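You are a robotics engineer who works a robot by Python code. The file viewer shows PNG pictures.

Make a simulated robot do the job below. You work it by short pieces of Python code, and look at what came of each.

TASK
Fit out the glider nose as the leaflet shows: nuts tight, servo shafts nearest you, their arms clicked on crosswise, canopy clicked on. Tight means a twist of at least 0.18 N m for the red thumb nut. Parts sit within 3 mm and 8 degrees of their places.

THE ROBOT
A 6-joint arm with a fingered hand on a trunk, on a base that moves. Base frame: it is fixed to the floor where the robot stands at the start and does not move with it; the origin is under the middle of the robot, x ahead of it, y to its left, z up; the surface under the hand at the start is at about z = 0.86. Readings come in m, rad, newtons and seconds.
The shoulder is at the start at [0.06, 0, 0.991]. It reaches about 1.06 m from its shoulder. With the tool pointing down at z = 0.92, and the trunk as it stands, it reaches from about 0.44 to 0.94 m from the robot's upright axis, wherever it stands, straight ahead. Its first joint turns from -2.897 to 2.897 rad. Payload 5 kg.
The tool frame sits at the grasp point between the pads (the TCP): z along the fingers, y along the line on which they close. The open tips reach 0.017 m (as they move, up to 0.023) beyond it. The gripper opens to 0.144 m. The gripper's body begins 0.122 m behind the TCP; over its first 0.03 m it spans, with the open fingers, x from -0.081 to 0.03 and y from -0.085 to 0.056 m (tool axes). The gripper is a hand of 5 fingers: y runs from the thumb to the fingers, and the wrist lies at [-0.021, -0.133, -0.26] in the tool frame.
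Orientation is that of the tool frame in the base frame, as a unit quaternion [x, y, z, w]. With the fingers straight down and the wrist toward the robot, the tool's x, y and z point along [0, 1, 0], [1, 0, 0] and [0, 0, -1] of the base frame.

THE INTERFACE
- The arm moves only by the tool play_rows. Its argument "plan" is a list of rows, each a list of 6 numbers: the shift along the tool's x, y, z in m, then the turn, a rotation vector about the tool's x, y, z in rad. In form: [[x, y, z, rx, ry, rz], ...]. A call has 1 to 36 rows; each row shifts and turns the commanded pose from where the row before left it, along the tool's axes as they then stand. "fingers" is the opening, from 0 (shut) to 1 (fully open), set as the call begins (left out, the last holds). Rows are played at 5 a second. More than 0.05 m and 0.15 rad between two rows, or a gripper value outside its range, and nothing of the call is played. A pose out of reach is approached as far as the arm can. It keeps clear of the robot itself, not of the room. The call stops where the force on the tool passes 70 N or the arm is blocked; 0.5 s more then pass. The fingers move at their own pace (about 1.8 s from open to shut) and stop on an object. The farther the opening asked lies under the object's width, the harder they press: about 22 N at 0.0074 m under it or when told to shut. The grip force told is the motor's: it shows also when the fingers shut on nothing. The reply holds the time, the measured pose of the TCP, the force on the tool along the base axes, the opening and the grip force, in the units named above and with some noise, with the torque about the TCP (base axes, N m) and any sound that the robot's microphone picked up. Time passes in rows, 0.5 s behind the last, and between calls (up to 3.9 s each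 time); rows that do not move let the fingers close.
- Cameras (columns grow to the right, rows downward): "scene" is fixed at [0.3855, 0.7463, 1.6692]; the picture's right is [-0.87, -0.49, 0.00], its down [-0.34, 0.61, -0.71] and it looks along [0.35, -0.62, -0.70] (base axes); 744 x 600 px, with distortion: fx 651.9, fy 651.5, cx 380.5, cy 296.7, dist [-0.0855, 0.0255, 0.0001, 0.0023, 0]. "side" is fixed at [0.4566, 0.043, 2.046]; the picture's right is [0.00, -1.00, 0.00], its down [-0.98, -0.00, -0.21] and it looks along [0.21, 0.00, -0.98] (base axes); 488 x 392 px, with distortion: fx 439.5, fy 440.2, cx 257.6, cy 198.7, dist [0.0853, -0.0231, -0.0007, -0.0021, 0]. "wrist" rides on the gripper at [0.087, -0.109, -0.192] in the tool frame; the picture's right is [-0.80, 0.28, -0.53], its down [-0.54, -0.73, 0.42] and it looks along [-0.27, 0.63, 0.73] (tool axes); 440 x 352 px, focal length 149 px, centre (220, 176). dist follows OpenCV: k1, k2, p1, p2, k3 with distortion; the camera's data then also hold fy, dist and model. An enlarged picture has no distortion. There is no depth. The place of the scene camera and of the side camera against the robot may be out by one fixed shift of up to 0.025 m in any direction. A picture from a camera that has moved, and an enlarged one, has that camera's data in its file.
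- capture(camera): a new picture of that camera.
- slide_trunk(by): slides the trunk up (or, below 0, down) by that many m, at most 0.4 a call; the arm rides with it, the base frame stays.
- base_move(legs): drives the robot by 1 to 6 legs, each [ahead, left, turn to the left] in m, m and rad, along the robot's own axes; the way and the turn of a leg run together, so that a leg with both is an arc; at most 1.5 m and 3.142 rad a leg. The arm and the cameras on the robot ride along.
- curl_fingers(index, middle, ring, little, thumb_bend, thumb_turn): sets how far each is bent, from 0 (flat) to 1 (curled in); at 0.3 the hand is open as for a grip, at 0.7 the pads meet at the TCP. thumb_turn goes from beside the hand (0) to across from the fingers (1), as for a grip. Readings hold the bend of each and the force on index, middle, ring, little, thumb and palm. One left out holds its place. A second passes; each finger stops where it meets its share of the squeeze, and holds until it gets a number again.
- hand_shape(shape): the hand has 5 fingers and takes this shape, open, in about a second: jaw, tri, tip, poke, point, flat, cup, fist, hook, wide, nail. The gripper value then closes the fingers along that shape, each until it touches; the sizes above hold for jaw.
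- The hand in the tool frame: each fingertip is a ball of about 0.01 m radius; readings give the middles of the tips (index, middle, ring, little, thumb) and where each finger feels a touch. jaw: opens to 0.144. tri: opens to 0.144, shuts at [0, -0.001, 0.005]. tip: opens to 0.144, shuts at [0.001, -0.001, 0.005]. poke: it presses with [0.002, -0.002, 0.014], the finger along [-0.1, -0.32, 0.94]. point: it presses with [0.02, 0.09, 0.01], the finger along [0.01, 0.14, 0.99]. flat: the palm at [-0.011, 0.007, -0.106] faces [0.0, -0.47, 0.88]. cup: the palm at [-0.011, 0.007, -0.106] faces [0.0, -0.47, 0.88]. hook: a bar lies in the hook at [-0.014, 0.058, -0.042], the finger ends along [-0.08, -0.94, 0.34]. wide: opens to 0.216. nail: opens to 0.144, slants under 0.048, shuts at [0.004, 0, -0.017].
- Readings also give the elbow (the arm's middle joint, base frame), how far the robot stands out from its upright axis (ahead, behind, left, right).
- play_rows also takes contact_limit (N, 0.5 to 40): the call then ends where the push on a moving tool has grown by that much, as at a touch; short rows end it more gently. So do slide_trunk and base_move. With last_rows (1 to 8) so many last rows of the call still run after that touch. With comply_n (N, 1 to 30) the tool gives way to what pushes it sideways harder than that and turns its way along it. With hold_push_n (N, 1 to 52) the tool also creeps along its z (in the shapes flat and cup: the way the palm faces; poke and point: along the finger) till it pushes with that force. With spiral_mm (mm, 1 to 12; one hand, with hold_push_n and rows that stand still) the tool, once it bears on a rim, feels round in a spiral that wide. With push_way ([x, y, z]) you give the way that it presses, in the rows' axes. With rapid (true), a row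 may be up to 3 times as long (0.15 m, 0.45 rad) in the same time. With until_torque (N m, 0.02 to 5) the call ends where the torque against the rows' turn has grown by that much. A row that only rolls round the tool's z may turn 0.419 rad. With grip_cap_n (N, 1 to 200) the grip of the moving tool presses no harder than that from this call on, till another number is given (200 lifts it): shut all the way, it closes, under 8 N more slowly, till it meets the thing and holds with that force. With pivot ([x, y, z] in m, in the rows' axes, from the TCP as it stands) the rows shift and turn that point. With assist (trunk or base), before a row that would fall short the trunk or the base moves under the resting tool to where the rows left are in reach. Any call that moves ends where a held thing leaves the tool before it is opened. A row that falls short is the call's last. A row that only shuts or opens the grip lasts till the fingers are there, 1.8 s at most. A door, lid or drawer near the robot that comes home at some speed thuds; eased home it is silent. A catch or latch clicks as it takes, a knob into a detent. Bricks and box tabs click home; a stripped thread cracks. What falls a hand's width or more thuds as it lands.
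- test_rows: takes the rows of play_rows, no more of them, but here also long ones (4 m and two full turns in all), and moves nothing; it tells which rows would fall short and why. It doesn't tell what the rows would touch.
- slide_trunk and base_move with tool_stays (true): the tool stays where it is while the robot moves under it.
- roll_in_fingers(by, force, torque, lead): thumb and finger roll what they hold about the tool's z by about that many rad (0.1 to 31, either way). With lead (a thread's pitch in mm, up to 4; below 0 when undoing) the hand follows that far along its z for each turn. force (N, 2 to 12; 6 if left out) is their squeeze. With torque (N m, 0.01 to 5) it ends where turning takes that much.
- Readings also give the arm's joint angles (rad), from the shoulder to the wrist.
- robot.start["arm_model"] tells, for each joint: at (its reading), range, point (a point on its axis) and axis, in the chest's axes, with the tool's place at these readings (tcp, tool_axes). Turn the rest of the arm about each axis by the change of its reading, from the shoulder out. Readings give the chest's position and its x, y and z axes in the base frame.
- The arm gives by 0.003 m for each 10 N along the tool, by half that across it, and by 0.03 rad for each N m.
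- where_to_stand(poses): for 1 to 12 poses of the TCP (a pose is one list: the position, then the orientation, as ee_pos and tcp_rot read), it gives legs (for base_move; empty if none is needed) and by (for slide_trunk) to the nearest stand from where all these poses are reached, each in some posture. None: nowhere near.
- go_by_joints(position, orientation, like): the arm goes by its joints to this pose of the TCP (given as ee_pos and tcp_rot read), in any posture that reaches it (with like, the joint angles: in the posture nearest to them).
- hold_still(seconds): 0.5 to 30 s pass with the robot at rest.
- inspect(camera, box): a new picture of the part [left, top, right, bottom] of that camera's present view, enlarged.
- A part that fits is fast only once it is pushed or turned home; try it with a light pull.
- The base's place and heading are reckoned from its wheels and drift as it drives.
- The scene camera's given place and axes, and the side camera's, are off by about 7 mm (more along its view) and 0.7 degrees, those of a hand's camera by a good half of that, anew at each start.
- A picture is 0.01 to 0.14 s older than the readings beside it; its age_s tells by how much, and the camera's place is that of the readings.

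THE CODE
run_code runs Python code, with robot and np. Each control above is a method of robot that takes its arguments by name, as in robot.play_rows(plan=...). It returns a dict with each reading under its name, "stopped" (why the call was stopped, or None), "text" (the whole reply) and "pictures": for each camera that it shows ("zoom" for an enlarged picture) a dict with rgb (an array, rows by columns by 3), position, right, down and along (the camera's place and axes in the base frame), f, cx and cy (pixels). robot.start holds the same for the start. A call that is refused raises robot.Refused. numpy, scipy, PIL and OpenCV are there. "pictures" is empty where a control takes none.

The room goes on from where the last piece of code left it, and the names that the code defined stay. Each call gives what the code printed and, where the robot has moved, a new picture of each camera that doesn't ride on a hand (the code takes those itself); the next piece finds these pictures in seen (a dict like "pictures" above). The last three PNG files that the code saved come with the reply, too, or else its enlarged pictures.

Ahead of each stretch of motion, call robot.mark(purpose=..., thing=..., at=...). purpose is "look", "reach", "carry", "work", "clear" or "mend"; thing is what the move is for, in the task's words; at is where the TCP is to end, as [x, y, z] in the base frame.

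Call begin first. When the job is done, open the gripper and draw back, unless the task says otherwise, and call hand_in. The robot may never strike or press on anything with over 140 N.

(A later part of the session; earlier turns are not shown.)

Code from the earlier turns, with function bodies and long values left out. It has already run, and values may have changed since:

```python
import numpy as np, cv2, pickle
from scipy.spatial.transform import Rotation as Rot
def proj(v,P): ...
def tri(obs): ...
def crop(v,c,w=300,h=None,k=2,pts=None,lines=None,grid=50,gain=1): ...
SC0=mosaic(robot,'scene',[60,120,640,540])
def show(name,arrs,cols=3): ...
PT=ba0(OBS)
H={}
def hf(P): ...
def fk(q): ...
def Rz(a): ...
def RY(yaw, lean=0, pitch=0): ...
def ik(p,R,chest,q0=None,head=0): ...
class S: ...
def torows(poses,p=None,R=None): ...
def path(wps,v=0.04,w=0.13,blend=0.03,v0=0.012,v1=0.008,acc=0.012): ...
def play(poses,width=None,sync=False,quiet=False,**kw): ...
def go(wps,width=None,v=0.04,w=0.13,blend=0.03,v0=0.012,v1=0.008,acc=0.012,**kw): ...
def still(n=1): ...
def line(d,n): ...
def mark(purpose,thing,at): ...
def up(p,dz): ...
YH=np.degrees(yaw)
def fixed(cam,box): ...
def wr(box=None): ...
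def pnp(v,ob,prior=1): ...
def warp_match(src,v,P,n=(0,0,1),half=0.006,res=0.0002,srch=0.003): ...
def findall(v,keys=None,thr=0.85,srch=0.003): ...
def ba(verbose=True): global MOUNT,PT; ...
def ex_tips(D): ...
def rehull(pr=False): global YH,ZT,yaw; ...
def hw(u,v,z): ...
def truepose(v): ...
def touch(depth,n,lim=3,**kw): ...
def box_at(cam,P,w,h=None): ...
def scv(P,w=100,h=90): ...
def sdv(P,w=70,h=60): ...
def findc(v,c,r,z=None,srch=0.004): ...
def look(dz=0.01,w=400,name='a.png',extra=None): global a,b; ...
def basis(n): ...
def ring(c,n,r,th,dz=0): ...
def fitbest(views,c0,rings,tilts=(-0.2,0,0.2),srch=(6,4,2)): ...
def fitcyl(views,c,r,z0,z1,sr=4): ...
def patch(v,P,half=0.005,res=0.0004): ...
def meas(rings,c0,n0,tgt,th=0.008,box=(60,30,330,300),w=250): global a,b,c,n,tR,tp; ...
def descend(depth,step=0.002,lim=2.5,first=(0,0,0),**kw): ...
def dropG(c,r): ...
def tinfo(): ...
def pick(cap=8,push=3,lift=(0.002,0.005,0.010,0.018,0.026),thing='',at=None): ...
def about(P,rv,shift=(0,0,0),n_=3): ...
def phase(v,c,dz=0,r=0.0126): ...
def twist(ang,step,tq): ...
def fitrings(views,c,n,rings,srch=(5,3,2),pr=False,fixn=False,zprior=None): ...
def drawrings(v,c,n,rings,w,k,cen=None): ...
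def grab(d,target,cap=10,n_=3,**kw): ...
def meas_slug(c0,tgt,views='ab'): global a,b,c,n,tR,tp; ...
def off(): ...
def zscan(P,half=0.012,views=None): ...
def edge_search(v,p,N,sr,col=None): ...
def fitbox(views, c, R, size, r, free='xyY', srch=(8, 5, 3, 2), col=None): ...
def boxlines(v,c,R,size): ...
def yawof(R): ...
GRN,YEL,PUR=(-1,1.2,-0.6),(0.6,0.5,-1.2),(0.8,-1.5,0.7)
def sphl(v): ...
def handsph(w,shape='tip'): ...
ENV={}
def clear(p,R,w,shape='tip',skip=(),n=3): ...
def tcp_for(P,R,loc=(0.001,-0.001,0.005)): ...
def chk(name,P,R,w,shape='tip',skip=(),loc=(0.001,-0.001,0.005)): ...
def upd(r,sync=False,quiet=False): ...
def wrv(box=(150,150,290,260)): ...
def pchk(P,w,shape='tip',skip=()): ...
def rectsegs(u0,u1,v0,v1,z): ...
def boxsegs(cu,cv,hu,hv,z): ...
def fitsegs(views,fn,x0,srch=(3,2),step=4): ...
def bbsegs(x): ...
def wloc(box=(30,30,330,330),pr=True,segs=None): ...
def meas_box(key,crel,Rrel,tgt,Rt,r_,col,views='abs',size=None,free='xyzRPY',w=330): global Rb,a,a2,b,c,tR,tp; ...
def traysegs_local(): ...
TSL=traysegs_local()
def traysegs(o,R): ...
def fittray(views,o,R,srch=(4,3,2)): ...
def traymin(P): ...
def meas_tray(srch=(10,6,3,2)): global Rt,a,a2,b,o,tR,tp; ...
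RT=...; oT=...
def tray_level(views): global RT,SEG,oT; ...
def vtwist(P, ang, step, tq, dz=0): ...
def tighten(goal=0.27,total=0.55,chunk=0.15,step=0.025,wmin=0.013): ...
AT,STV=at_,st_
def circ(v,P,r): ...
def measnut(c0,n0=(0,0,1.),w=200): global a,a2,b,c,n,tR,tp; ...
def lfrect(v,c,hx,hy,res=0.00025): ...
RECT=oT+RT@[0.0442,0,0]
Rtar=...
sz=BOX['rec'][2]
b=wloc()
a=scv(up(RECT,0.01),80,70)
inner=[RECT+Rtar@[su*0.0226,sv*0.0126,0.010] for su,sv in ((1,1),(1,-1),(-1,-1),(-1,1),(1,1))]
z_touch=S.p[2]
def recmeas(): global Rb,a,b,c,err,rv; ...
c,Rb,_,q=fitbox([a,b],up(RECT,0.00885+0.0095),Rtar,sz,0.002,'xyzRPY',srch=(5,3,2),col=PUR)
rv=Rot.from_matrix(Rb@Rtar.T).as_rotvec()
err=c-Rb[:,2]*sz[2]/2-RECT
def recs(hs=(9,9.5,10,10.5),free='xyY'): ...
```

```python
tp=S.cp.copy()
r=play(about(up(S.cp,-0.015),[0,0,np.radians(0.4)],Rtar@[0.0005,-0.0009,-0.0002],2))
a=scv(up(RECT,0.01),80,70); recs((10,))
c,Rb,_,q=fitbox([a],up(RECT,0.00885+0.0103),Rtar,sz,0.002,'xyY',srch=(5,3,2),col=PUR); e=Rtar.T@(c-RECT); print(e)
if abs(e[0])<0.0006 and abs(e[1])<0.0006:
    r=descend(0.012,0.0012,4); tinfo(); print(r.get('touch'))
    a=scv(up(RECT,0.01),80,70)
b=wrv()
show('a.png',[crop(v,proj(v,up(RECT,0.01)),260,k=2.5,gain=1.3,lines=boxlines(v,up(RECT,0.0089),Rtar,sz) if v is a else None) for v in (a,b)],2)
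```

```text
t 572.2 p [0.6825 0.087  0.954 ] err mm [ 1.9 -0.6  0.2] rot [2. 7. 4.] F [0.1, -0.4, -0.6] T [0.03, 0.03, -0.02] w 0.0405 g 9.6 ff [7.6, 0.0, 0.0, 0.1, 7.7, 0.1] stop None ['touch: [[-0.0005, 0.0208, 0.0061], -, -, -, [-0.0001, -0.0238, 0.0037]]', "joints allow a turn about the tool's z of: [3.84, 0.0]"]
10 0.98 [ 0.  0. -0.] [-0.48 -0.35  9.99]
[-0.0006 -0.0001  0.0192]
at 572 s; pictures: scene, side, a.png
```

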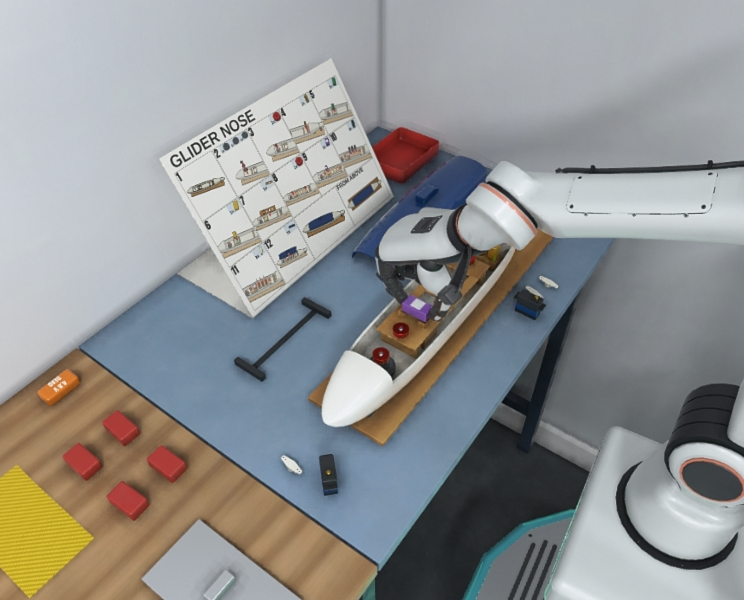

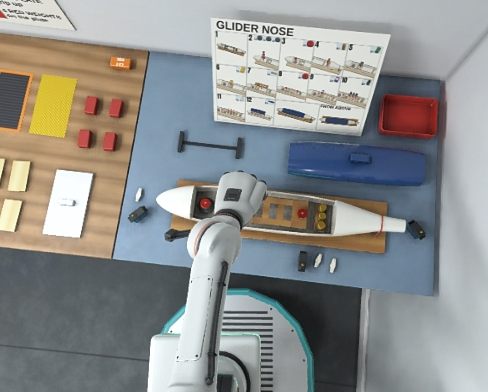

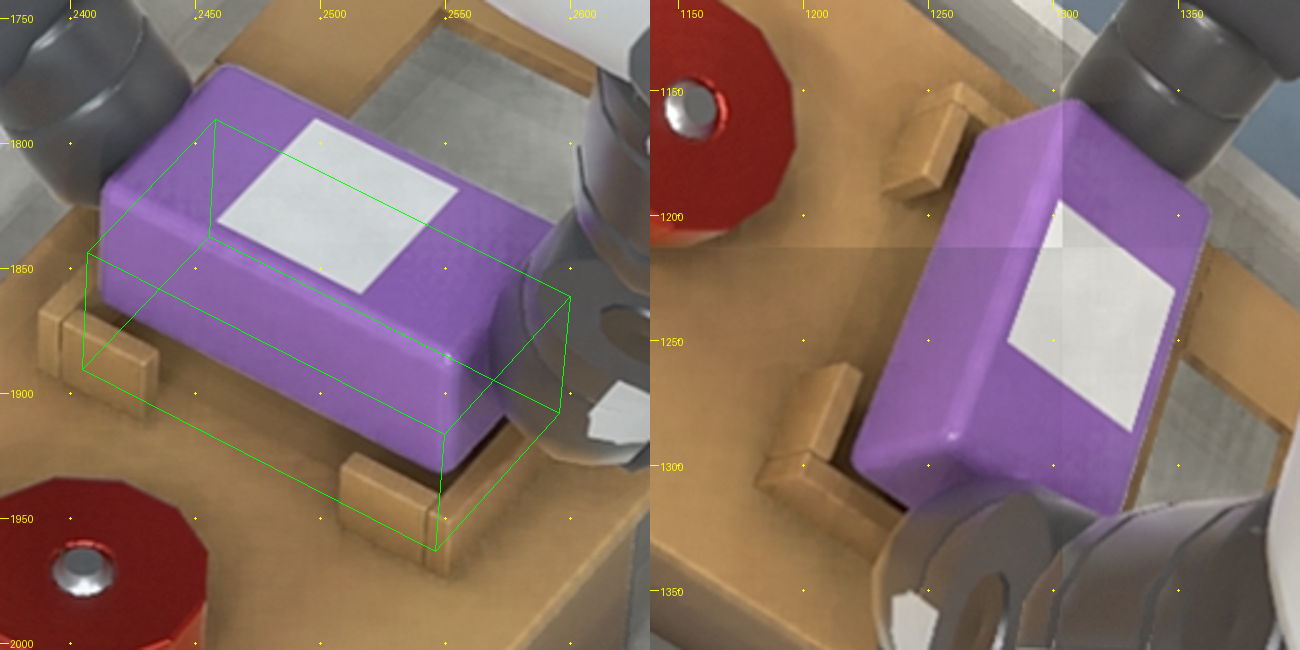

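```python
r=descend(0.012,0.0012,4,first=Rtar@[0.0005,0.0001,0]); tinfo(); print(r.get('touch'))
a=scv(up(RECT,0.01),80,70); b=wrv()
for h in (0,2,4,6,8,10): 
    c,Rb,_,q=fitbox([a],up(RECT,0.00885+h/1000),Rtar,sz,0.002,'xyY',srch=(5,3,2),col=PUR); print(h,round(q,2),(Rtar.T@(c-RECT)*1000).round(2))
show('a.png',[crop(v,proj(v,up(RECT,0.01)),260,k=2.5,gain=1.3,lines=boxlines(v,up(RECT,0.0089),Rtar,sz) if v is a else None) for v in (a,b)],2)
```

```text
t 574.5 p [0.6839 0.0868 0.9476] err mm [0. 0. 0.] rot [0. 0. 0.] F [0.6, -0.1, 1.3] T [0.02, -0.07, 0.0] w 0.0405 g 8.7 ff [8.4, 0.0, 0.0, 0.1, 7.4, 0.0] stop stopped in row 9: the force on the tool changed by as much as was asked; the commanded pose now lies on the row's line, as far along as the tool got ['touch: [[0.0005, 0.0214, 0.0061], -, -, -, [0.001, -0.0226, 0.005]]', "joints allow a turn about the tool's z of: [3.665, 0.0]", "stopped in row 9: the force on the tool changed by as much as was asked; the commanded pose now lies on the row's line, as far along as the tool got"]
  tips [[-0.0003, 0.0284, 0.0066], [-0.0007, -0.0329, 0.0033]]
[[0.0005, 0.0214, 0.0061], None, None, None, [0.001, -0.0226, 0.005]]
0 0.83 [1.36 0.55 8.85]
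2 0.94 [ 1.2  -0.79 10.85]
4 0.93 [ 0.15  0.86 12.85]
6 0.75 [-0.99 -1.32 14.85]
8 0.82 [ 0.67  0.28 16.85]
10 0.79 [-0.06  1.11 18.85]
at 575 s; pictures: scene, side, a.png
```

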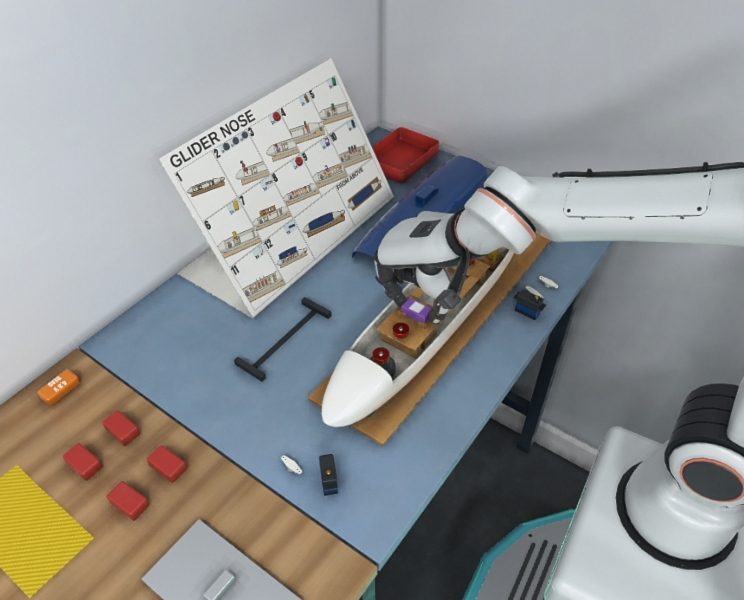

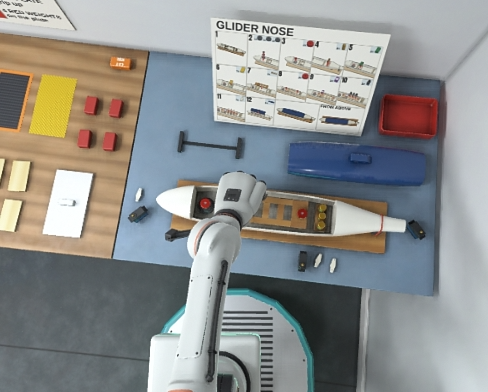

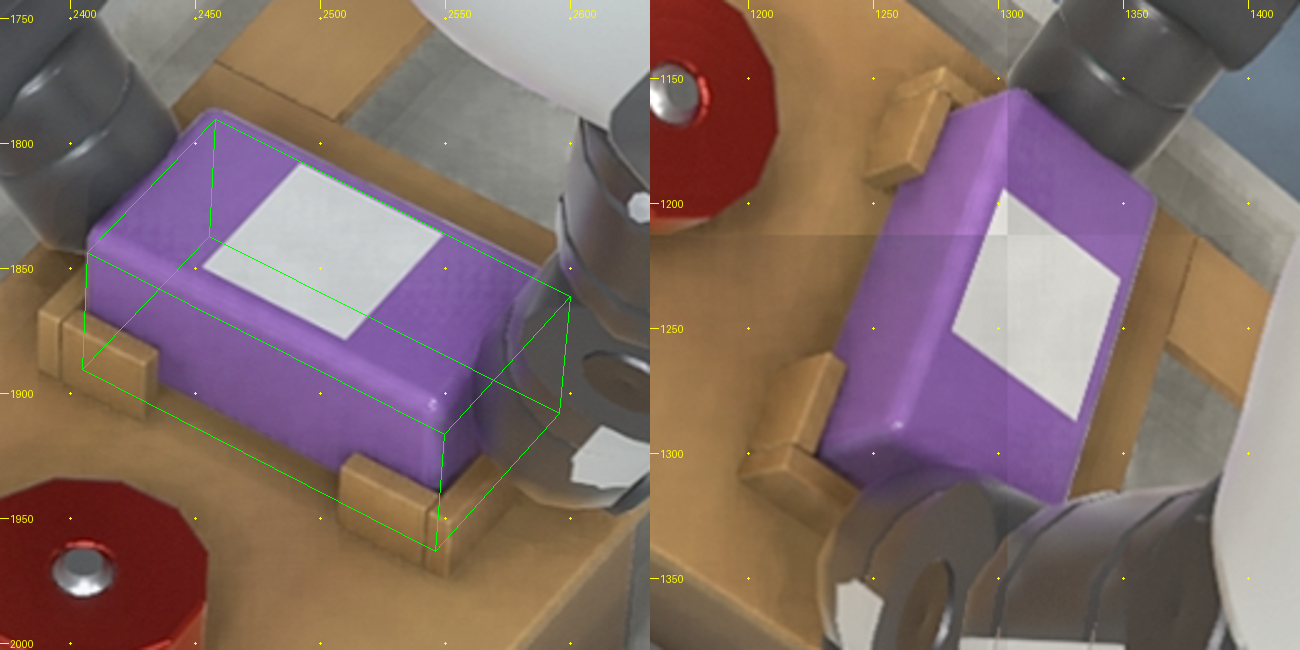

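```python
mark('clear','purple receiver',S.p)
r=play(still(2),width=0.052,grip_cap_n=200); tinfo(); print(r.get('touch'))
a=scv(up(RECT,0.01),80,70); b=wrv()
for h in (0,1,2): 
    c,Rb,_,q=fitbox([a],up(RECT,0.00885+h/1000),Rtar,sz,0.002,'xyY',srch=(5,3,2),col=PUR); print(h,round(q,2),(Rtar.T@(c-RECT)*1000).round(2))
show('a.png',[crop(v,proj(v,up(RECT,0.01)),260,k=2.5,gain=1.3,lines=boxlines(v,up(RECT,0.0089),Rtar,sz) if v is a else None) for v in (a,b)],2)
# servos, from the fixed cameras
pics=[]
for k in ('servoM','servoL','servoR'):
    P=up(PT[k],-0.02); v=scv(P,60,60); v2=sdv(P,50,50)
    globals()['V_'+k]=(v,v2)
    pics+= [crop(v,proj(v,P),300,k=1.6,gain=1.8)]
for k in ('servoM','servoL','servoR'):
    P=up(PT[k],-0.02); v2=globals()['V_'+k][1]; pics+=[crop(v2,proj(v2,P),200,k=2.4,gain=1.8)]
show('b.png',pics,3)
```

```text
t 576.2 p [0.6826 0.0866 0.9472] err mm [ 1.5 -1.  -0.4] rot [-1.  7.  4.] F [-0.4, -0.6, 0.5] T [0.0, 0.0, -0.02] w 0.0518 g 0.1 ff [0.0, 0.0, 0.0, 0.1, 0.1, 0.0] stop None ['mean force: [0.12, 0.13, 0.56]', "joints allow a turn about the tool's z of: [3.665, 0.0]"]
  tips [[-0.0007, 0.0355, 0.0061], [-0.0004, -0.0366, 0.004]]
None
0 0.94 [ 1.03 -1.2   8.85]
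1 0.93 [ 0.51 -0.38  9.85]
2 0.93 [-0.04  0.46 10.85]
at 576 s; pictures: scene, side, a.png, b.png
```

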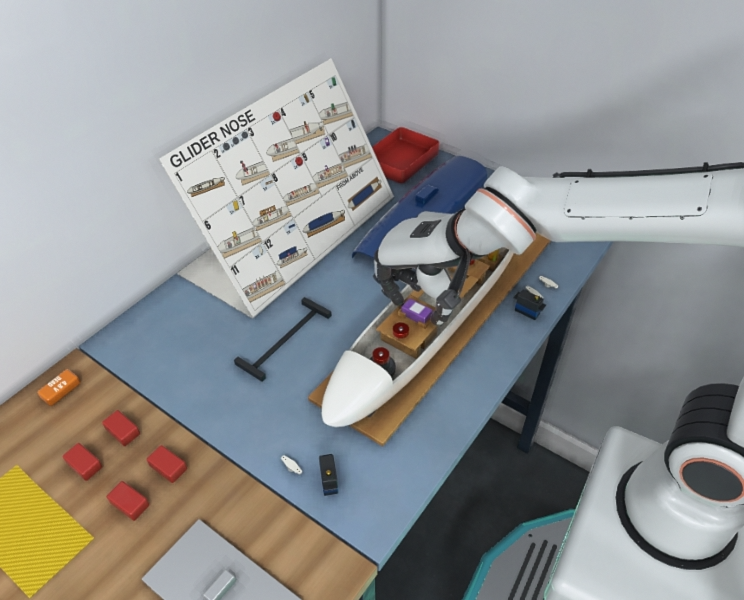

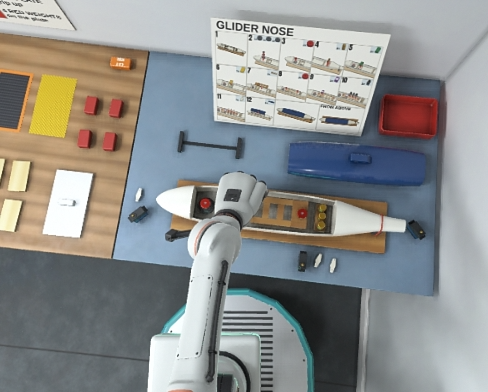

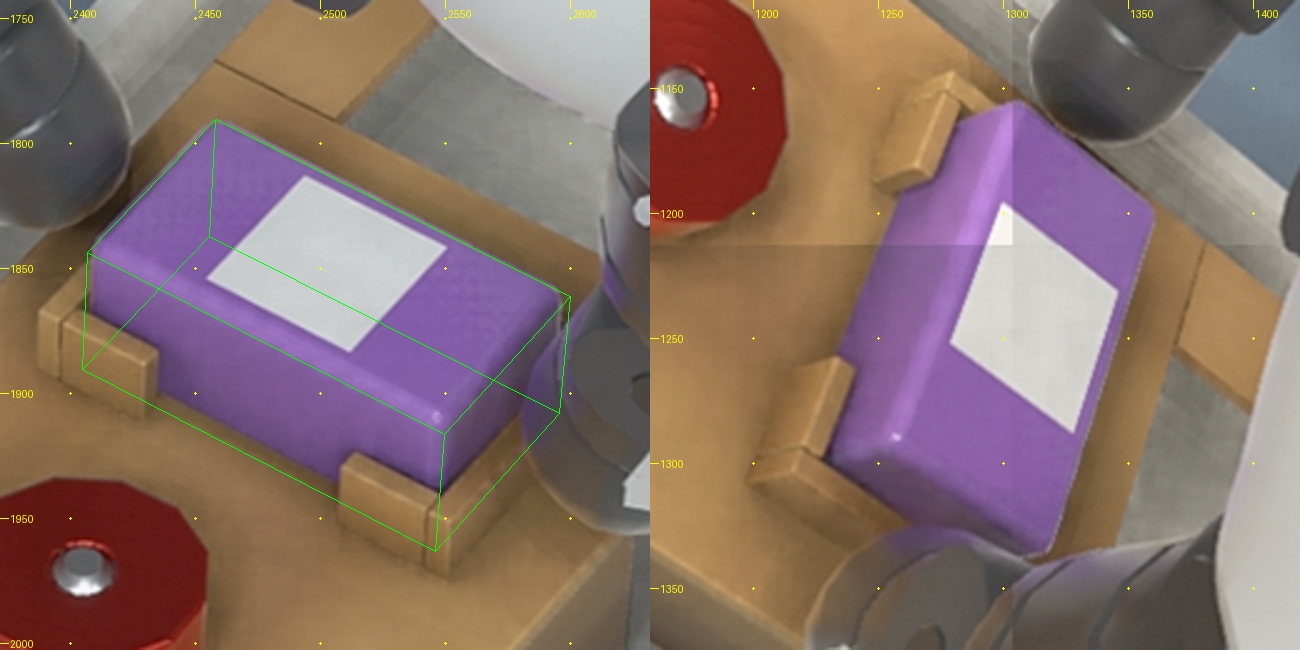

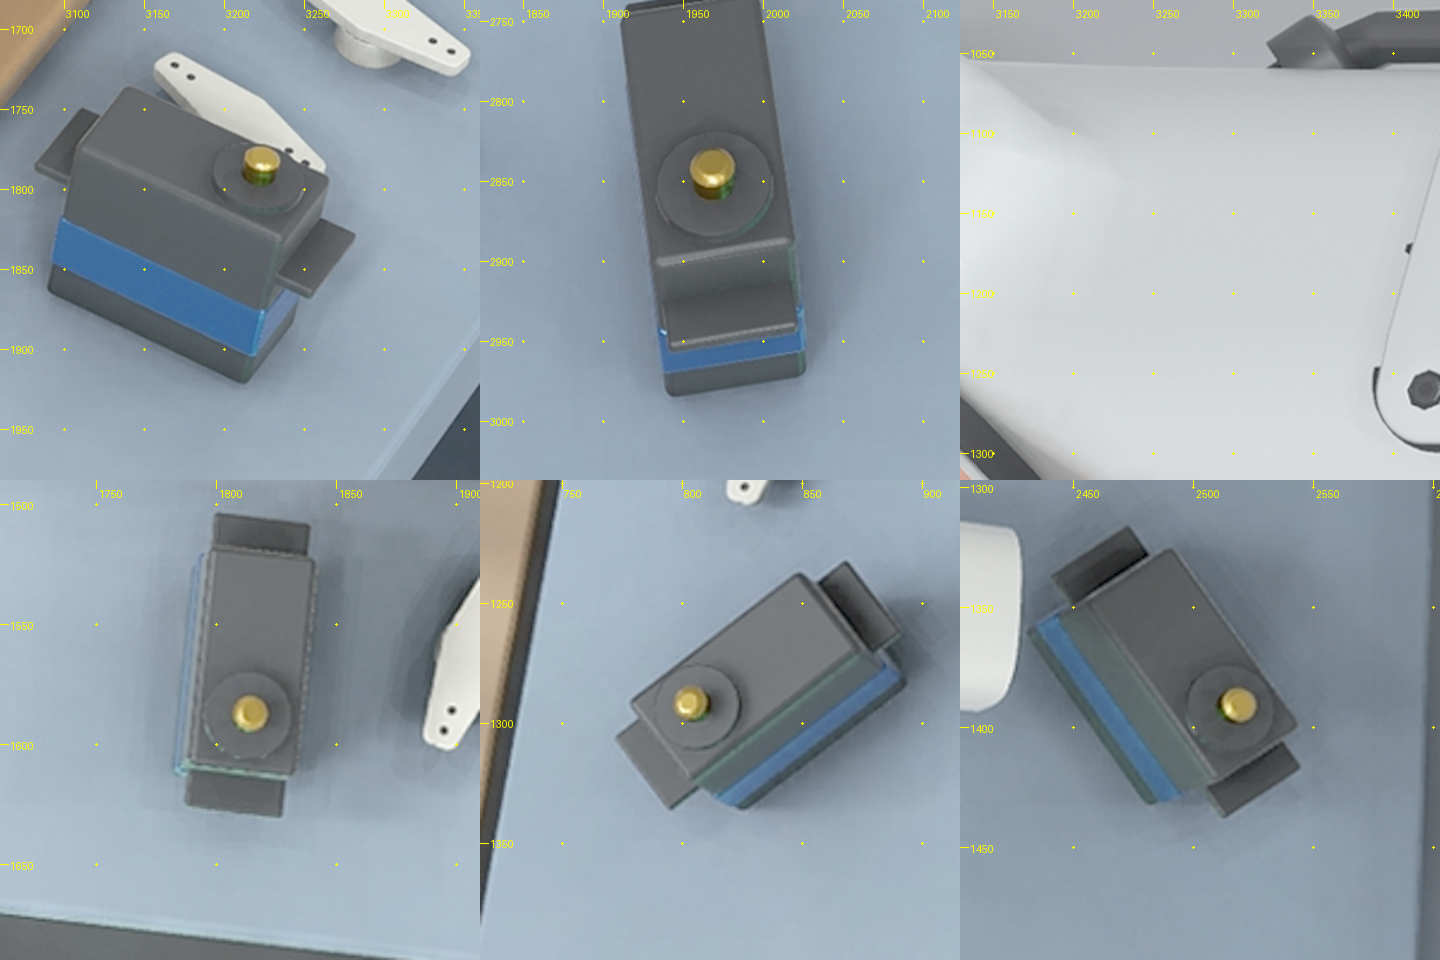

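```python
ZT=0.8585
def servosegs(x,Rs,o):
    # x: L,W,H, lugL, lugW, lug top z ; origin at bottom centre, +x from shaft to far end
    L,W,Hh,LL,LW,zl=x; S_=[]
    e=0.0015
    for s in (1,-1):
        S_+= [([-L/2+e,s*W/2,Hh],[L/2-e,s*W/2,Hh]),([s*L/2,-W/2+e,Hh],[s*L/2,W/2-e,Hh])]
        S_+= [([s*LL/2,-LW/2,zl],[s*LL/2,LW/2,zl])]
        for t in (1,-1): S_+=[([s*L/2,t*LW/2,zl],[s*LL/2,t*LW/2,zl])]
    return [(o+Rs@np.array(A),o+Rs@np.array(B)) for A,B in S_]
v,v2=V_servoM
for nm,ua,ub in (('lugR',(3281,1829),(1827,1630)),('lugL',(3255,1865),(1788,1626)),('lugFarL',(3083,1785),(1799,1504)),('lugFarR',(3112,1750),(1839,1508)),('topFarR',(3141,1735),(1841,1522)),('topNR',(3266,1792),(1833,1612))):
    print(nm,tri([(v,np.array(ua,float)),(v2,np.array(ub,float))]))
SV={}
for k,dr in (('servoM',-5.5),('servoL',-51),('servoR',31)):
    c0=np.r_[PT[k][:2]+0.010*np.array([np.cos(np.radians(dr)),np.sin(np.radians(dr))]),ZT+0.018]
    vs=list(globals()['V_'+k]); 
    if k=='servoR': vs=[vs[1]]
    c,Rb,sz_,q=fitbox(vs,c0,Rz(dr),[0.040,0.020,0.036],0.001,'xyzYlwh' if k!='servoR' else 'xyY',srch=(4,3,2)); SV[k]=(c,Rb); print(k,c,np.degrees(np.arctan2(Rb[1,0],Rb[0,0])),sz_,q,'shaft',Rb.T@(PT[k]-c))
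pics=[]
for i in (0,1):
  for k in ('servoM','servoL','servoR'):
    v=globals()['V_'+k][i]; c,Rb=SV[k]; pics.append(crop(v,proj(v,c),(300,200)[i],k=(1.6,2.4)[i],gain=1.8,lines=boxlines(v,c,Rb,[0.04,0.02,0.036])))
show('a.png',pics,3)
```

```text
lugR (array([ 0.5182, -0.0771,  0.8861]), [array([0.3, 0.1]), array([-0. , -0.2])])
lugL (array([ 0.5198, -0.0601,  0.8861]), [array([0.4, 0.1]), array([-0. , -0.2])])
lugFarL (array([ 0.5728, -0.0656,  0.8865]), [array([-0.3, -0.1]), array([0. , 0.2])])
lugFarR (array([ 0.571 , -0.0832,  0.8862]), [array([-1. , -0.3]), array([0.1, 0.7])])
topFarR (array([ 0.5639, -0.083 ,  0.8959]), [array([-1.3, -0.4]), array([0.1, 0.9])])
topNR (array([ 0.5253, -0.0789,  0.8958]), [array([-0.4, -0.1]), array([0. , 0.3])])
servoM [ 0.5456 -0.071   0.878 ] -6.52723768134512 [0.0398 0.0196 0.0376] 0.7624309392265194 shaft [-0.0099 -0.0004  0.024 ]
servoL [0.6692 0.3686 0.8773] -50.49465137597017 [0.0396 0.0197 0.0382] 0.883177570093458 shaft [-0.01   -0.0002  0.025 ]
servoR [ 0.6317 -0.375   0.8765] 32.519288306939046 [0.04  0.02  0.036] 0.8970588235294118 shaft [-0.0102  0.0002  0.0253]
at 576 s; pictures: a.png
```

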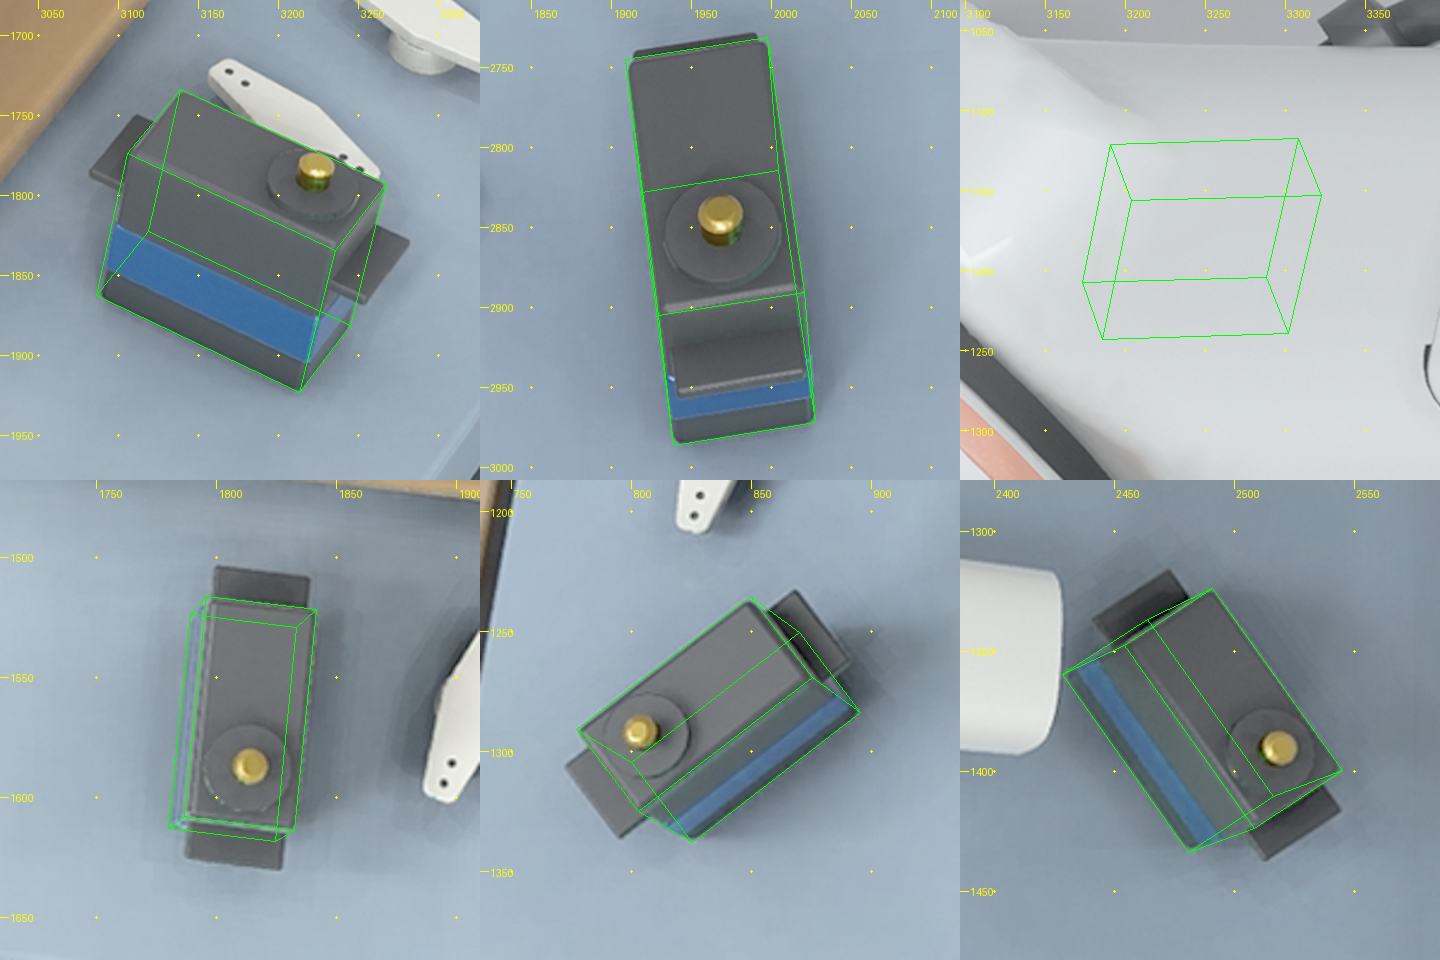

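```python
flat=[s for s in TSL if max(s[0][2],s[1][2])<0.005]
print(len(flat)); 
for s in flat[:26]: print(np.round(np.array(s)*1000,1).tolist())
def fit_flat(views,o,R,srch=(3,2,1.5)):
    fn=lambda x:[(o+x[:3]+Rot.from_rotvec(x[3:]*10).as_matrix()@R@A,o+x[:3]+Rot.from_rotvec(x[3:]*10).as_matrix()@R@B) for A,B in flat]
    x,q=fitsegs(views,fn,np.zeros(6),srch,step=5); return o+x[:3],Rot.from_rotvec(x[3:]*10).as_matrix()@R,q
o2,R2,q=fit_flat([AT,STV],oT,RT); print(hf(o2)*1000,hf(o2+R2@[0.202,0,0])*1000,np.degrees(Rot.from_matrix(R2@RT.T).as_rotvec()),q)
SS=np.array([0.040,0.020,0.038])
for k in SV:
    c,Rb=SV[k]; c=np.r_[PT[k][:2]+0.010*Rb[:2,0],ZT+0.019]; SV[k]=(c,Rb); ENV[k]=(c,Rb,np.array([0.04,0.02,0.038]))
    y=np.degrees(np.arctan2(Rb[1,0],Rb[0,0]))
    for l in ((17,10,0) if k!='servoR' else (0,-10,-15,-20,-25,-30,-35)):
        chk('%s y%.0f l%d'%(k,y,l),up(c,0.019),RY(y,l),0.05,skip=(k,))
for xx in (0.089,0.127,0.165):
    for l in (17,-20): chk('cut %.3f l%d'%(xx,l),oT+RT@[xx,0,0.013],RY(YH,l),0.05,skip=('hull',))
```

```text
36
[[-14.0, -35.5, 0.0], [216.0, -35.5, 0.0]]
[[216.0, -35.5, 0.0], [216.0, 35.5, 0.0]]
[[216.0, 35.5, 0.0], [-14.0, 35.5, 0.0]]
[[-14.0, 35.5, 0.0], [-14.0, -35.5, 0.0]]
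[[78.7, -20.3, 0.0], [99.3, -20.3, 0.0]]
[[99.3, -20.3, 0.0], [99.3, 20.3, 0.0]]
[[99.3, 20.3, 0.0], [78.7, 20.3, 0.0]]
[[78.7, 20.3, 0.0], [78.7, -20.3, 0.0]]
[[116.7, -20.3, 0.0], [137.3, -20.3, 0.0]]
[[137.3, -20.3, 0.0], [137.3, 20.3, 0.0]]
[[137.3, 20.3, 0.0], [116.7, 20.3, 0.0]]
[[116.7, 20.3, 0.0], [116.7, -20.3, 0.0]]
[[154.7, -20.3, 0.0], [175.3, -20.3, 0.0]]
[[175.3, -20.3, 0.0], [175.3, 20.3, 0.0]]
[[175.3, 20.3, 0.0], [154.7, 20.3, 0.0]]
[[154.7, 20.3, 0.0], [154.7, -20.3, 0.0]]
[[3.7, 0.0, 0.0], [3.0, 2.2, 0.0]]
[[3.0, 2.2, 0.0], [1.1, 3.5, 0.0]]
[[1.1, 3.5, 0.0], [-1.1, 3.5, 0.0]]
[[-1.1, 3.5, 0.0], [-3.0, 2.2, 0.0]]
[[-3.0, 2.2, 0.0], [-3.7, 0.0, 0.0]]
[[-3.7, 0.0, 0.0], [-3.0, -2.2, 0.0]]
[[-3.0, -2.2, 0.0], [-1.1, -3.5, 0.0]]
[[-1.1, -3.5, 0.0], [1.1, -3.5, 0.0]]
[[1.1, -3.5, 0.0], [3.0, -2.2, 0.0]]
[[3.0, -2.2, 0.0], [3.7, -0.0, 0.0]]
[ -0.0364   0.1048 925.6883] [  -0.2972 -201.8941  925.0664] [ 0.0279 -1.3519  0.0635] 0.7209062821833162
servoM y-7 l17 [(4, 'hull', 6), (20, 'slugs', 7), (23, 'tail', 38)] ['0.000 e2.32 w1.12 r-1.7']
servoM y-7 l10 [(4, 'hull', 5), (23, 'slugs', 7), (27, 'tail', 37)] ['0.000 e2.37 w0.99 r-1.6']
servoM y-7 l0 [(4, 'hull', 6), (29, 'slugs', 7), (34, 'tail', 37)] ['0.000 e2.45 w0.79 r-1.5']
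servoL y-50 l17 [(11, 'nose', 37), (66, 'table', 0), (67, 'hull', 43)] ['0.000 e2.22 w1.09 r2.0']
servoL y-50 l10 [(15, 'nose', 37), (69, 'table', 0), (73, 'hull', 43)] ['0.000 e2.12 w1.21 r1.8']
servoL y-50 l0 [(23, 'nose', 35), (72, 'table', 0), (84, 'hull', 43)] ['0.000 e1.97 w1.40 r1.6']
servoR y33 l0 [(-98, 'wall', 72), (12, 'boom', 5), (69, 'canopy', 35)] ['0.000 e1.03 w1.74 r-2.3']
servoR y33 l-10 [(-62, 'wall', 72), (7, 'boom', 6), (71, 'canopy', 3)] ['0.000 e1.29 w1.48 r-2.4']
servoR y33 l-15 [(-44, 'wall', 72), (5, 'boom', 7), (72, 'canopy', 3)] ['0.000 e1.40 w1.36 r-2.5']
servoR y33 l-20 [(-26, 'wall', 72), (2, 'boom', 9), (72, 'canopy', 3)] ['0.000 e1.50 w1.25 r-2.5']
servoR y33 l-25 [(-9, 'wall', 72), (-2, 'boom', 9), (73, 'canopy', 3)] ['0.000 e1.60 w1.15 r-2.6']
servoR y33 l-30 [(-6, 'boom', 9), (8, 'wall', 72), (67, 'tail', 68)] ['0.000 e1.69 w1.07 r-2.7']
servoR y33 l-35 [(-9, 'boom', 9), (24, 'wall', 72), (59, 'tail', 68)] ['0.000 e1.77 w0.99 r-2.9']
cut 0.089 l17 [(78, 'slugs', 43), (97, 'canopy', 3), (104, 'tail', 46)] ['0.000 e2.24 w0.83 r-1.1']
cut 0.089 l-20 [(100, 'canopy', 0), (116, 'table', 0), (130, 'servoM', 12)] ['0.000 e2.31 w0.62 r0.2']
cut 0.127 l17 [(50, 'slugs', 43), (71, 'tail', 45), (80, 'canopy', 2)] ['0.000 e2.19 w0.90 r-1.2']
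cut 0.127 l-20 [(82, 'canopy', 1), (100, 'servoM', 12), (105, 'slugs', 12)] ['0.000 e2.31 w0.55 r0.1']
cut 0.165 l17 [(37, 'slugs', 40), (39, 'tail', 43), (75, 'servoM', 13)] ['0.000 e2.13 w0.96 r-1.3']
cut 0.165 l-20 [(67, 'slugs', 12), (76, 'canopy', 2), (76, 'servoM', 12)] ['0.000 e2.30 w0.50 r-0.1']
at 576 s; pictures: none, as the robot has not moved
```

```python
c,Rb=SV['servoR']; y=np.degrees(np.arctan2(Rb[1,0],Rb[0,0]))-90
ENV['nutC']=(np.array([0,0,-5.]),np.eye(3),np.zeros(3)); ENV.pop('nutC')
for dx in (0,-0.005):
  for l in (10,0,-10,-15,-20,-25,-30):
    chk('R side dx%.3f l%d'%(dx,l),up(c,0.015)+Rb[:,0]*dx,RY(y,l),0.031,skip=('servoR',))
for l in (0,-10,-20,-30): chk('cut l%d'%l,oT+RT@[0.127,0,0.009],RY(YH-90,l),0.03,skip=('hull',))
print(hf(ENV['boom'][0]),hf(c))
v=SC0; v2=V_servoR[1]; bx=ENV['boom']
a=scv(c,110,90); a2=sdv(c,70,60)
show('a.png',[crop(AT if False else SC0,proj(SC0,up(c,0.02)),400,k=1.5,gain=1.5,lines=boxlines(SC0,*bx)+boxlines(SC0,c,Rb,SS)),crop(a2,proj(a2,up(c,0.02)),300,k=2,gain=1.5,lines=boxlines(a2,*bx)+boxlines(a2,c,Rb,SS))],2)
```

```text
R side dx0.000 l10 [(-25, 'wall', 47), (4, 'boom', 17), (65, 'table', 0)] ['0.000 e1.76 w0.50 r-0.4']
R side dx0.000 l0 [(-14, 'wall', 47), (-3, 'boom', 18), (68, 'table', 0)] ['0.000 e1.75 w0.51 r0.0']
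R side dx0.000 l-10 [(-10, 'boom', 18), (-2, 'wall', 47), (70, 'canopy', 7)] ['0.000 e1.73 w0.59 r0.3']
R side dx0.000 l-15 [(-13, 'boom', 18), (5, 'wall', 47), (66, 'canopy', 7)] ['0.000 e1.72 w0.65 r0.4']
R side dx0.000 l-20 [(-16, 'boom', 18), (11, 'wall', 43), (61, 'tail', 23)] ['0.000 e1.71 w0.72 r0.5']
R side dx0.000 l-25 [(-18, 'boom', 18), (16, 'wall', 43), (55, 'tail', 23)] ['0.000 e1.69 w0.80 r0.5']
R side dx0.000 l-30 [(-20, 'boom', 18), (21, 'wall', 43), (48, 'tail', 64)] ['0.000 e1.68 w0.88 r0.5']
R side dx-0.005 l10 [(-29, 'wall', 47), (9, 'boom', 17), (65, 'table', 0)] ['0.000 e1.76 w0.51 r-0.4']
R side dx-0.005 l0 [(-17, 'wall', 47), (2, 'boom', 18), (68, 'table', 0)] ['0.000 e1.75 w0.51 r-0.0']
R side dx-0.005 l-10 [(-6, 'boom', 18), (-5, 'wall', 47), (70, 'table', 0)] ['0.000 e1.73 w0.58 r0.3']
R side dx-0.005 l-15 [(-9, 'boom', 18), (2, 'wall', 47), (70, 'canopy', 7)] ['0.000 e1.72 w0.65 r0.4']
R side dx-0.005 l-20 [(-12, 'boom', 18), (8, 'wall', 43), (64, 'tail', 23)] ['0.000 e1.71 w0.72 r0.5']
R side dx-0.005 l-25 [(-15, 'boom', 18), (13, 'wall', 43), (57, 'tail', 23)] ['0.000 e1.70 w0.79 r0.5']
R side dx-0.005 l-30 [(-18, 'boom', 18), (18, 'wall', 43), (47, 'tail', 64)] ['0.000 e1.69 w0.87 r0.5']
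cut l0 [(66, 'slugs', 6), (96, 'tail', 7), (108, 'servoM', 0)] ['0.000 e1.99 w1.51 r1.5']
cut l-10 [(65, 'slugs', 7), (96, 'tail', 7), (107, 'servoM', 0)] ['0.000 e1.85 w1.70 r1.3']
cut l-20 [(64, 'slugs', 7), (95, 'tail', 7), (107, 'canopy', 5)] ['0.000 e1.70 w1.90 r1.1']
cut l-30 [(62, 'slugs', 7), (95, 'tail', 7), (100, 'canopy', 7)] ['0.000 e1.56 w2.11 r0.8']
[ 0.    -0.43   0.922] [ 0.0006 -0.5101  0.8775]
at 576 s; pictures: a.png
```

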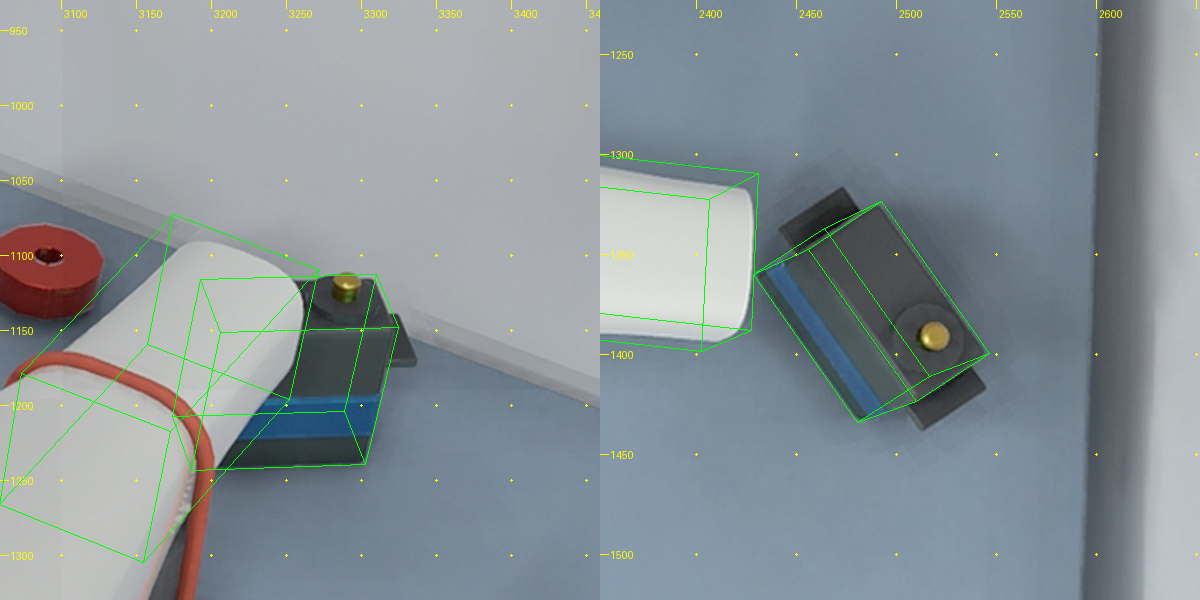

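```python
RH=Rz(YH)
def clr_R(p,R,w,shape='tip'):
    HS=HSC[w]; C=p+HS[:,:3]@R.T; h=(C-np.r_[H['stud1'][:2],0])@RH; r=HS[:,3]
    wall=(h[:,1]+0.577-r).min()
    rad=np.hypot(h[:,0],h[:,2]-0.922)-0.0175; ax=-0.464-h[:,1]
    d=np.where((rad>0)&(ax>0),np.hypot(rad,ax),np.maximum(rad,ax))-r
    return wall,d.min()
HSC={w:handsph(w) for w in (0.028,0.048)}
c,Rb=SV['servoR']; y0=np.degrees(np.arctan2(Rb[1,0],Rb[0,0]))
for nm,w,yb,dxs,dz in (('side',0.028,y0-90,(0,-0.004,-0.008,-0.012),0.0165),('end',0.048,y0,(0,),0.019)):
    res=[]
    for dy in range(-20,21,5):
      for l in range(-50,16,5):
        for pt_ in (-15,-10,-5,0,5,10,15):
          for dx in dxs:
            R_=RY(yb+dy,0,pt_)@Rot.from_rotvec([0,np.radians(l),0]).as_matrix(); p=tcp_for(up(c,dz)+Rb[:,0]*dx,R_,(0.0005,-0.0005,0.005))
            wl,bm=clr_R(p,R_,w); res.append((round(min(wl,bm)*1000,1),dy,l,pt_,dx,round(wl*1000),round(bm*1000)))
    for lim in ((0,0),(5,0),(10,0),(15,0),(0,5),(0,10),(10,5),(10,10),(20,15)):
        rr=[x for x in res if abs(x[1])<=lim[0] and abs(x[3])<=lim[1]]
        print(nm,lim,sorted(rr,reverse=True)[:2], sorted([x for x in rr if x[4]>=-0.004],reverse=True)[:1])
```

```text
side (0, 0) [(np.float64(-1.8), 0, -15, 0, -0.012, -2, 1), (np.float64(-2.8), 0, -20, 0, -0.012, 5, -3)] [(np.float64(-3.7), 0, -10, 0, -0.004, -3, -4)]
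side (5, 0) [(np.float64(1.1), 5, -20, 0, -0.012, 4, 1), (np.float64(0.2), 5, -15, 0, -0.008, 0, 1)] [(np.float64(-3.3), 5, -15, 0, -0.004, 3, -3)]
side (10, 0) [(np.float64(3.9), 10, -20, 0, -0.012, 4, 5), (np.float64(1.7), 10, -25, 0, -0.012, 10, 2)] [(np.float64(0.7), 10, -15, 0, -0.004, 2, 1)]
side (15, 0) [(np.float64(6.0), 15, -25, 0, -0.012, 10, 6), (np.float64(5.6), 15, -20, 0, -0.008, 7, 6)] [(np.float64(2.5), 15, -15, 0, -0.004, 3, 5)]
side (0, 5) [(np.float64(0.0), 0, -15, -5, -0.012, 6, 0), (np.float64(-0.2), 0, -10, -5, -0.012, 0, 3)] [(np.float64(-1.9), 0, -5, -5, -0.004, -2, -1)]
side (0, 10) [(np.float64(3.4), 0, -10, -10, -0.012, 7, 3), (np.float64(2.7), 0, -5, -10, -0.008, 4, 3)] [(np.float64(-0.7), 0, 0, -10, -0.004, -1, 2)]
side (10, 5) [(np.float64(5.6), 10, -20, -5, -0.012, 9, 6), (np.float64(4.8), 10, -15, -5, -0.008, 6, 5)] [(np.float64(1.4), 10, -10, -5, -0.004, 1, 4)]
side (10, 10) [(np.float64(8.1), 10, -15, -10, -0.012, 8, 9), (np.float64(6.6), 10, -20, -10, -0.012, 14, 7)] [(np.float64(4.6), 10, -10, -10, -0.004, 7, 5)]
side (20, 15) [(np.float64(16.6), 20, -20, -15, -0.012, 17, 17), (np.float64(15.0), 20, -25, -15, -0.012, 24, 15)] [(np.float64(12.2), 20, -15, -15, -0.004, 15, 12)]
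end (0, 0) [(np.float64(-1.7), 0, -30, 0, 0, 8, -2), (np.float64(-4.7), 0, -35, 0, 0, 24, -5)] [(np.float64(-1.7), 0, -30, 0, 0, 8, -2)]
end (5, 0) [(np.float64(4.2), -5, -25, 0, 0, 5, 4), (np.float64(2.4), -5, -30, 0, 0, 23, 2)] [(np.float64(4.2), -5, -25, 0, 0, 5, 4)]
end (10, 0) [(np.float64(8.3), -10, -25, 0, 0, 19, 8), (np.float64(6.5), -10, -30, 0, 0, 38, 7)] [(np.float64(8.3), -10, -25, 0, 0, 19, 8)]
end (15, 0) [(np.float64(13.1), -15, -20, 0, 0, 13, 15), (np.float64(12.5), -15, -25, 0, 0, 33, 13)] [(np.float64(13.1), -15, -20, 0, 0, 13, 15)]
end (0, 5) [(np.float64(1.6), 0, -25, 5, 0, 5, 2), (np.float64(-1.7), 0, -30, 5, 0, 21, -2)] [(np.float64(1.6), 0, -25, 5, 0, 5, 2)]
end (0, 10) [(np.float64(3.1), 0, -20, 10, 0, 3, 5), (np.float64(2.0), 0, -25, 10, 0, 20, 2)] [(np.float64(3.1), 0, -20, 10, 0, 3, 5)]
end (10, 5) [(np.float64(11.0), -10, -20, 5, 0, 11, 12), (np.float64(9.9), -10, -25, 5, 0, 30, 10)] [(np.float64(11.0), -10, -20, 5, 0, 11, 12)]
end (10, 10) [(np.float64(13.5), -10, -20, 10, 0, 22, 14), (np.float64(11.1), -10, -25, 10, 0, 40, 11)] [(np.float64(13.5), -10, -20, 10, 0, 22, 14)]
end (20, 15) [(np.float64(25.8), -20, -15, 15, 0, 27, 26), (np.float64(23.9), -20, -20, 15, 0, 34, 24)] [(np.float64(25.8), -20, -15, 15, 0, 27, 26)]
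at 576 s; pictures: none, as the robot has not moved
```

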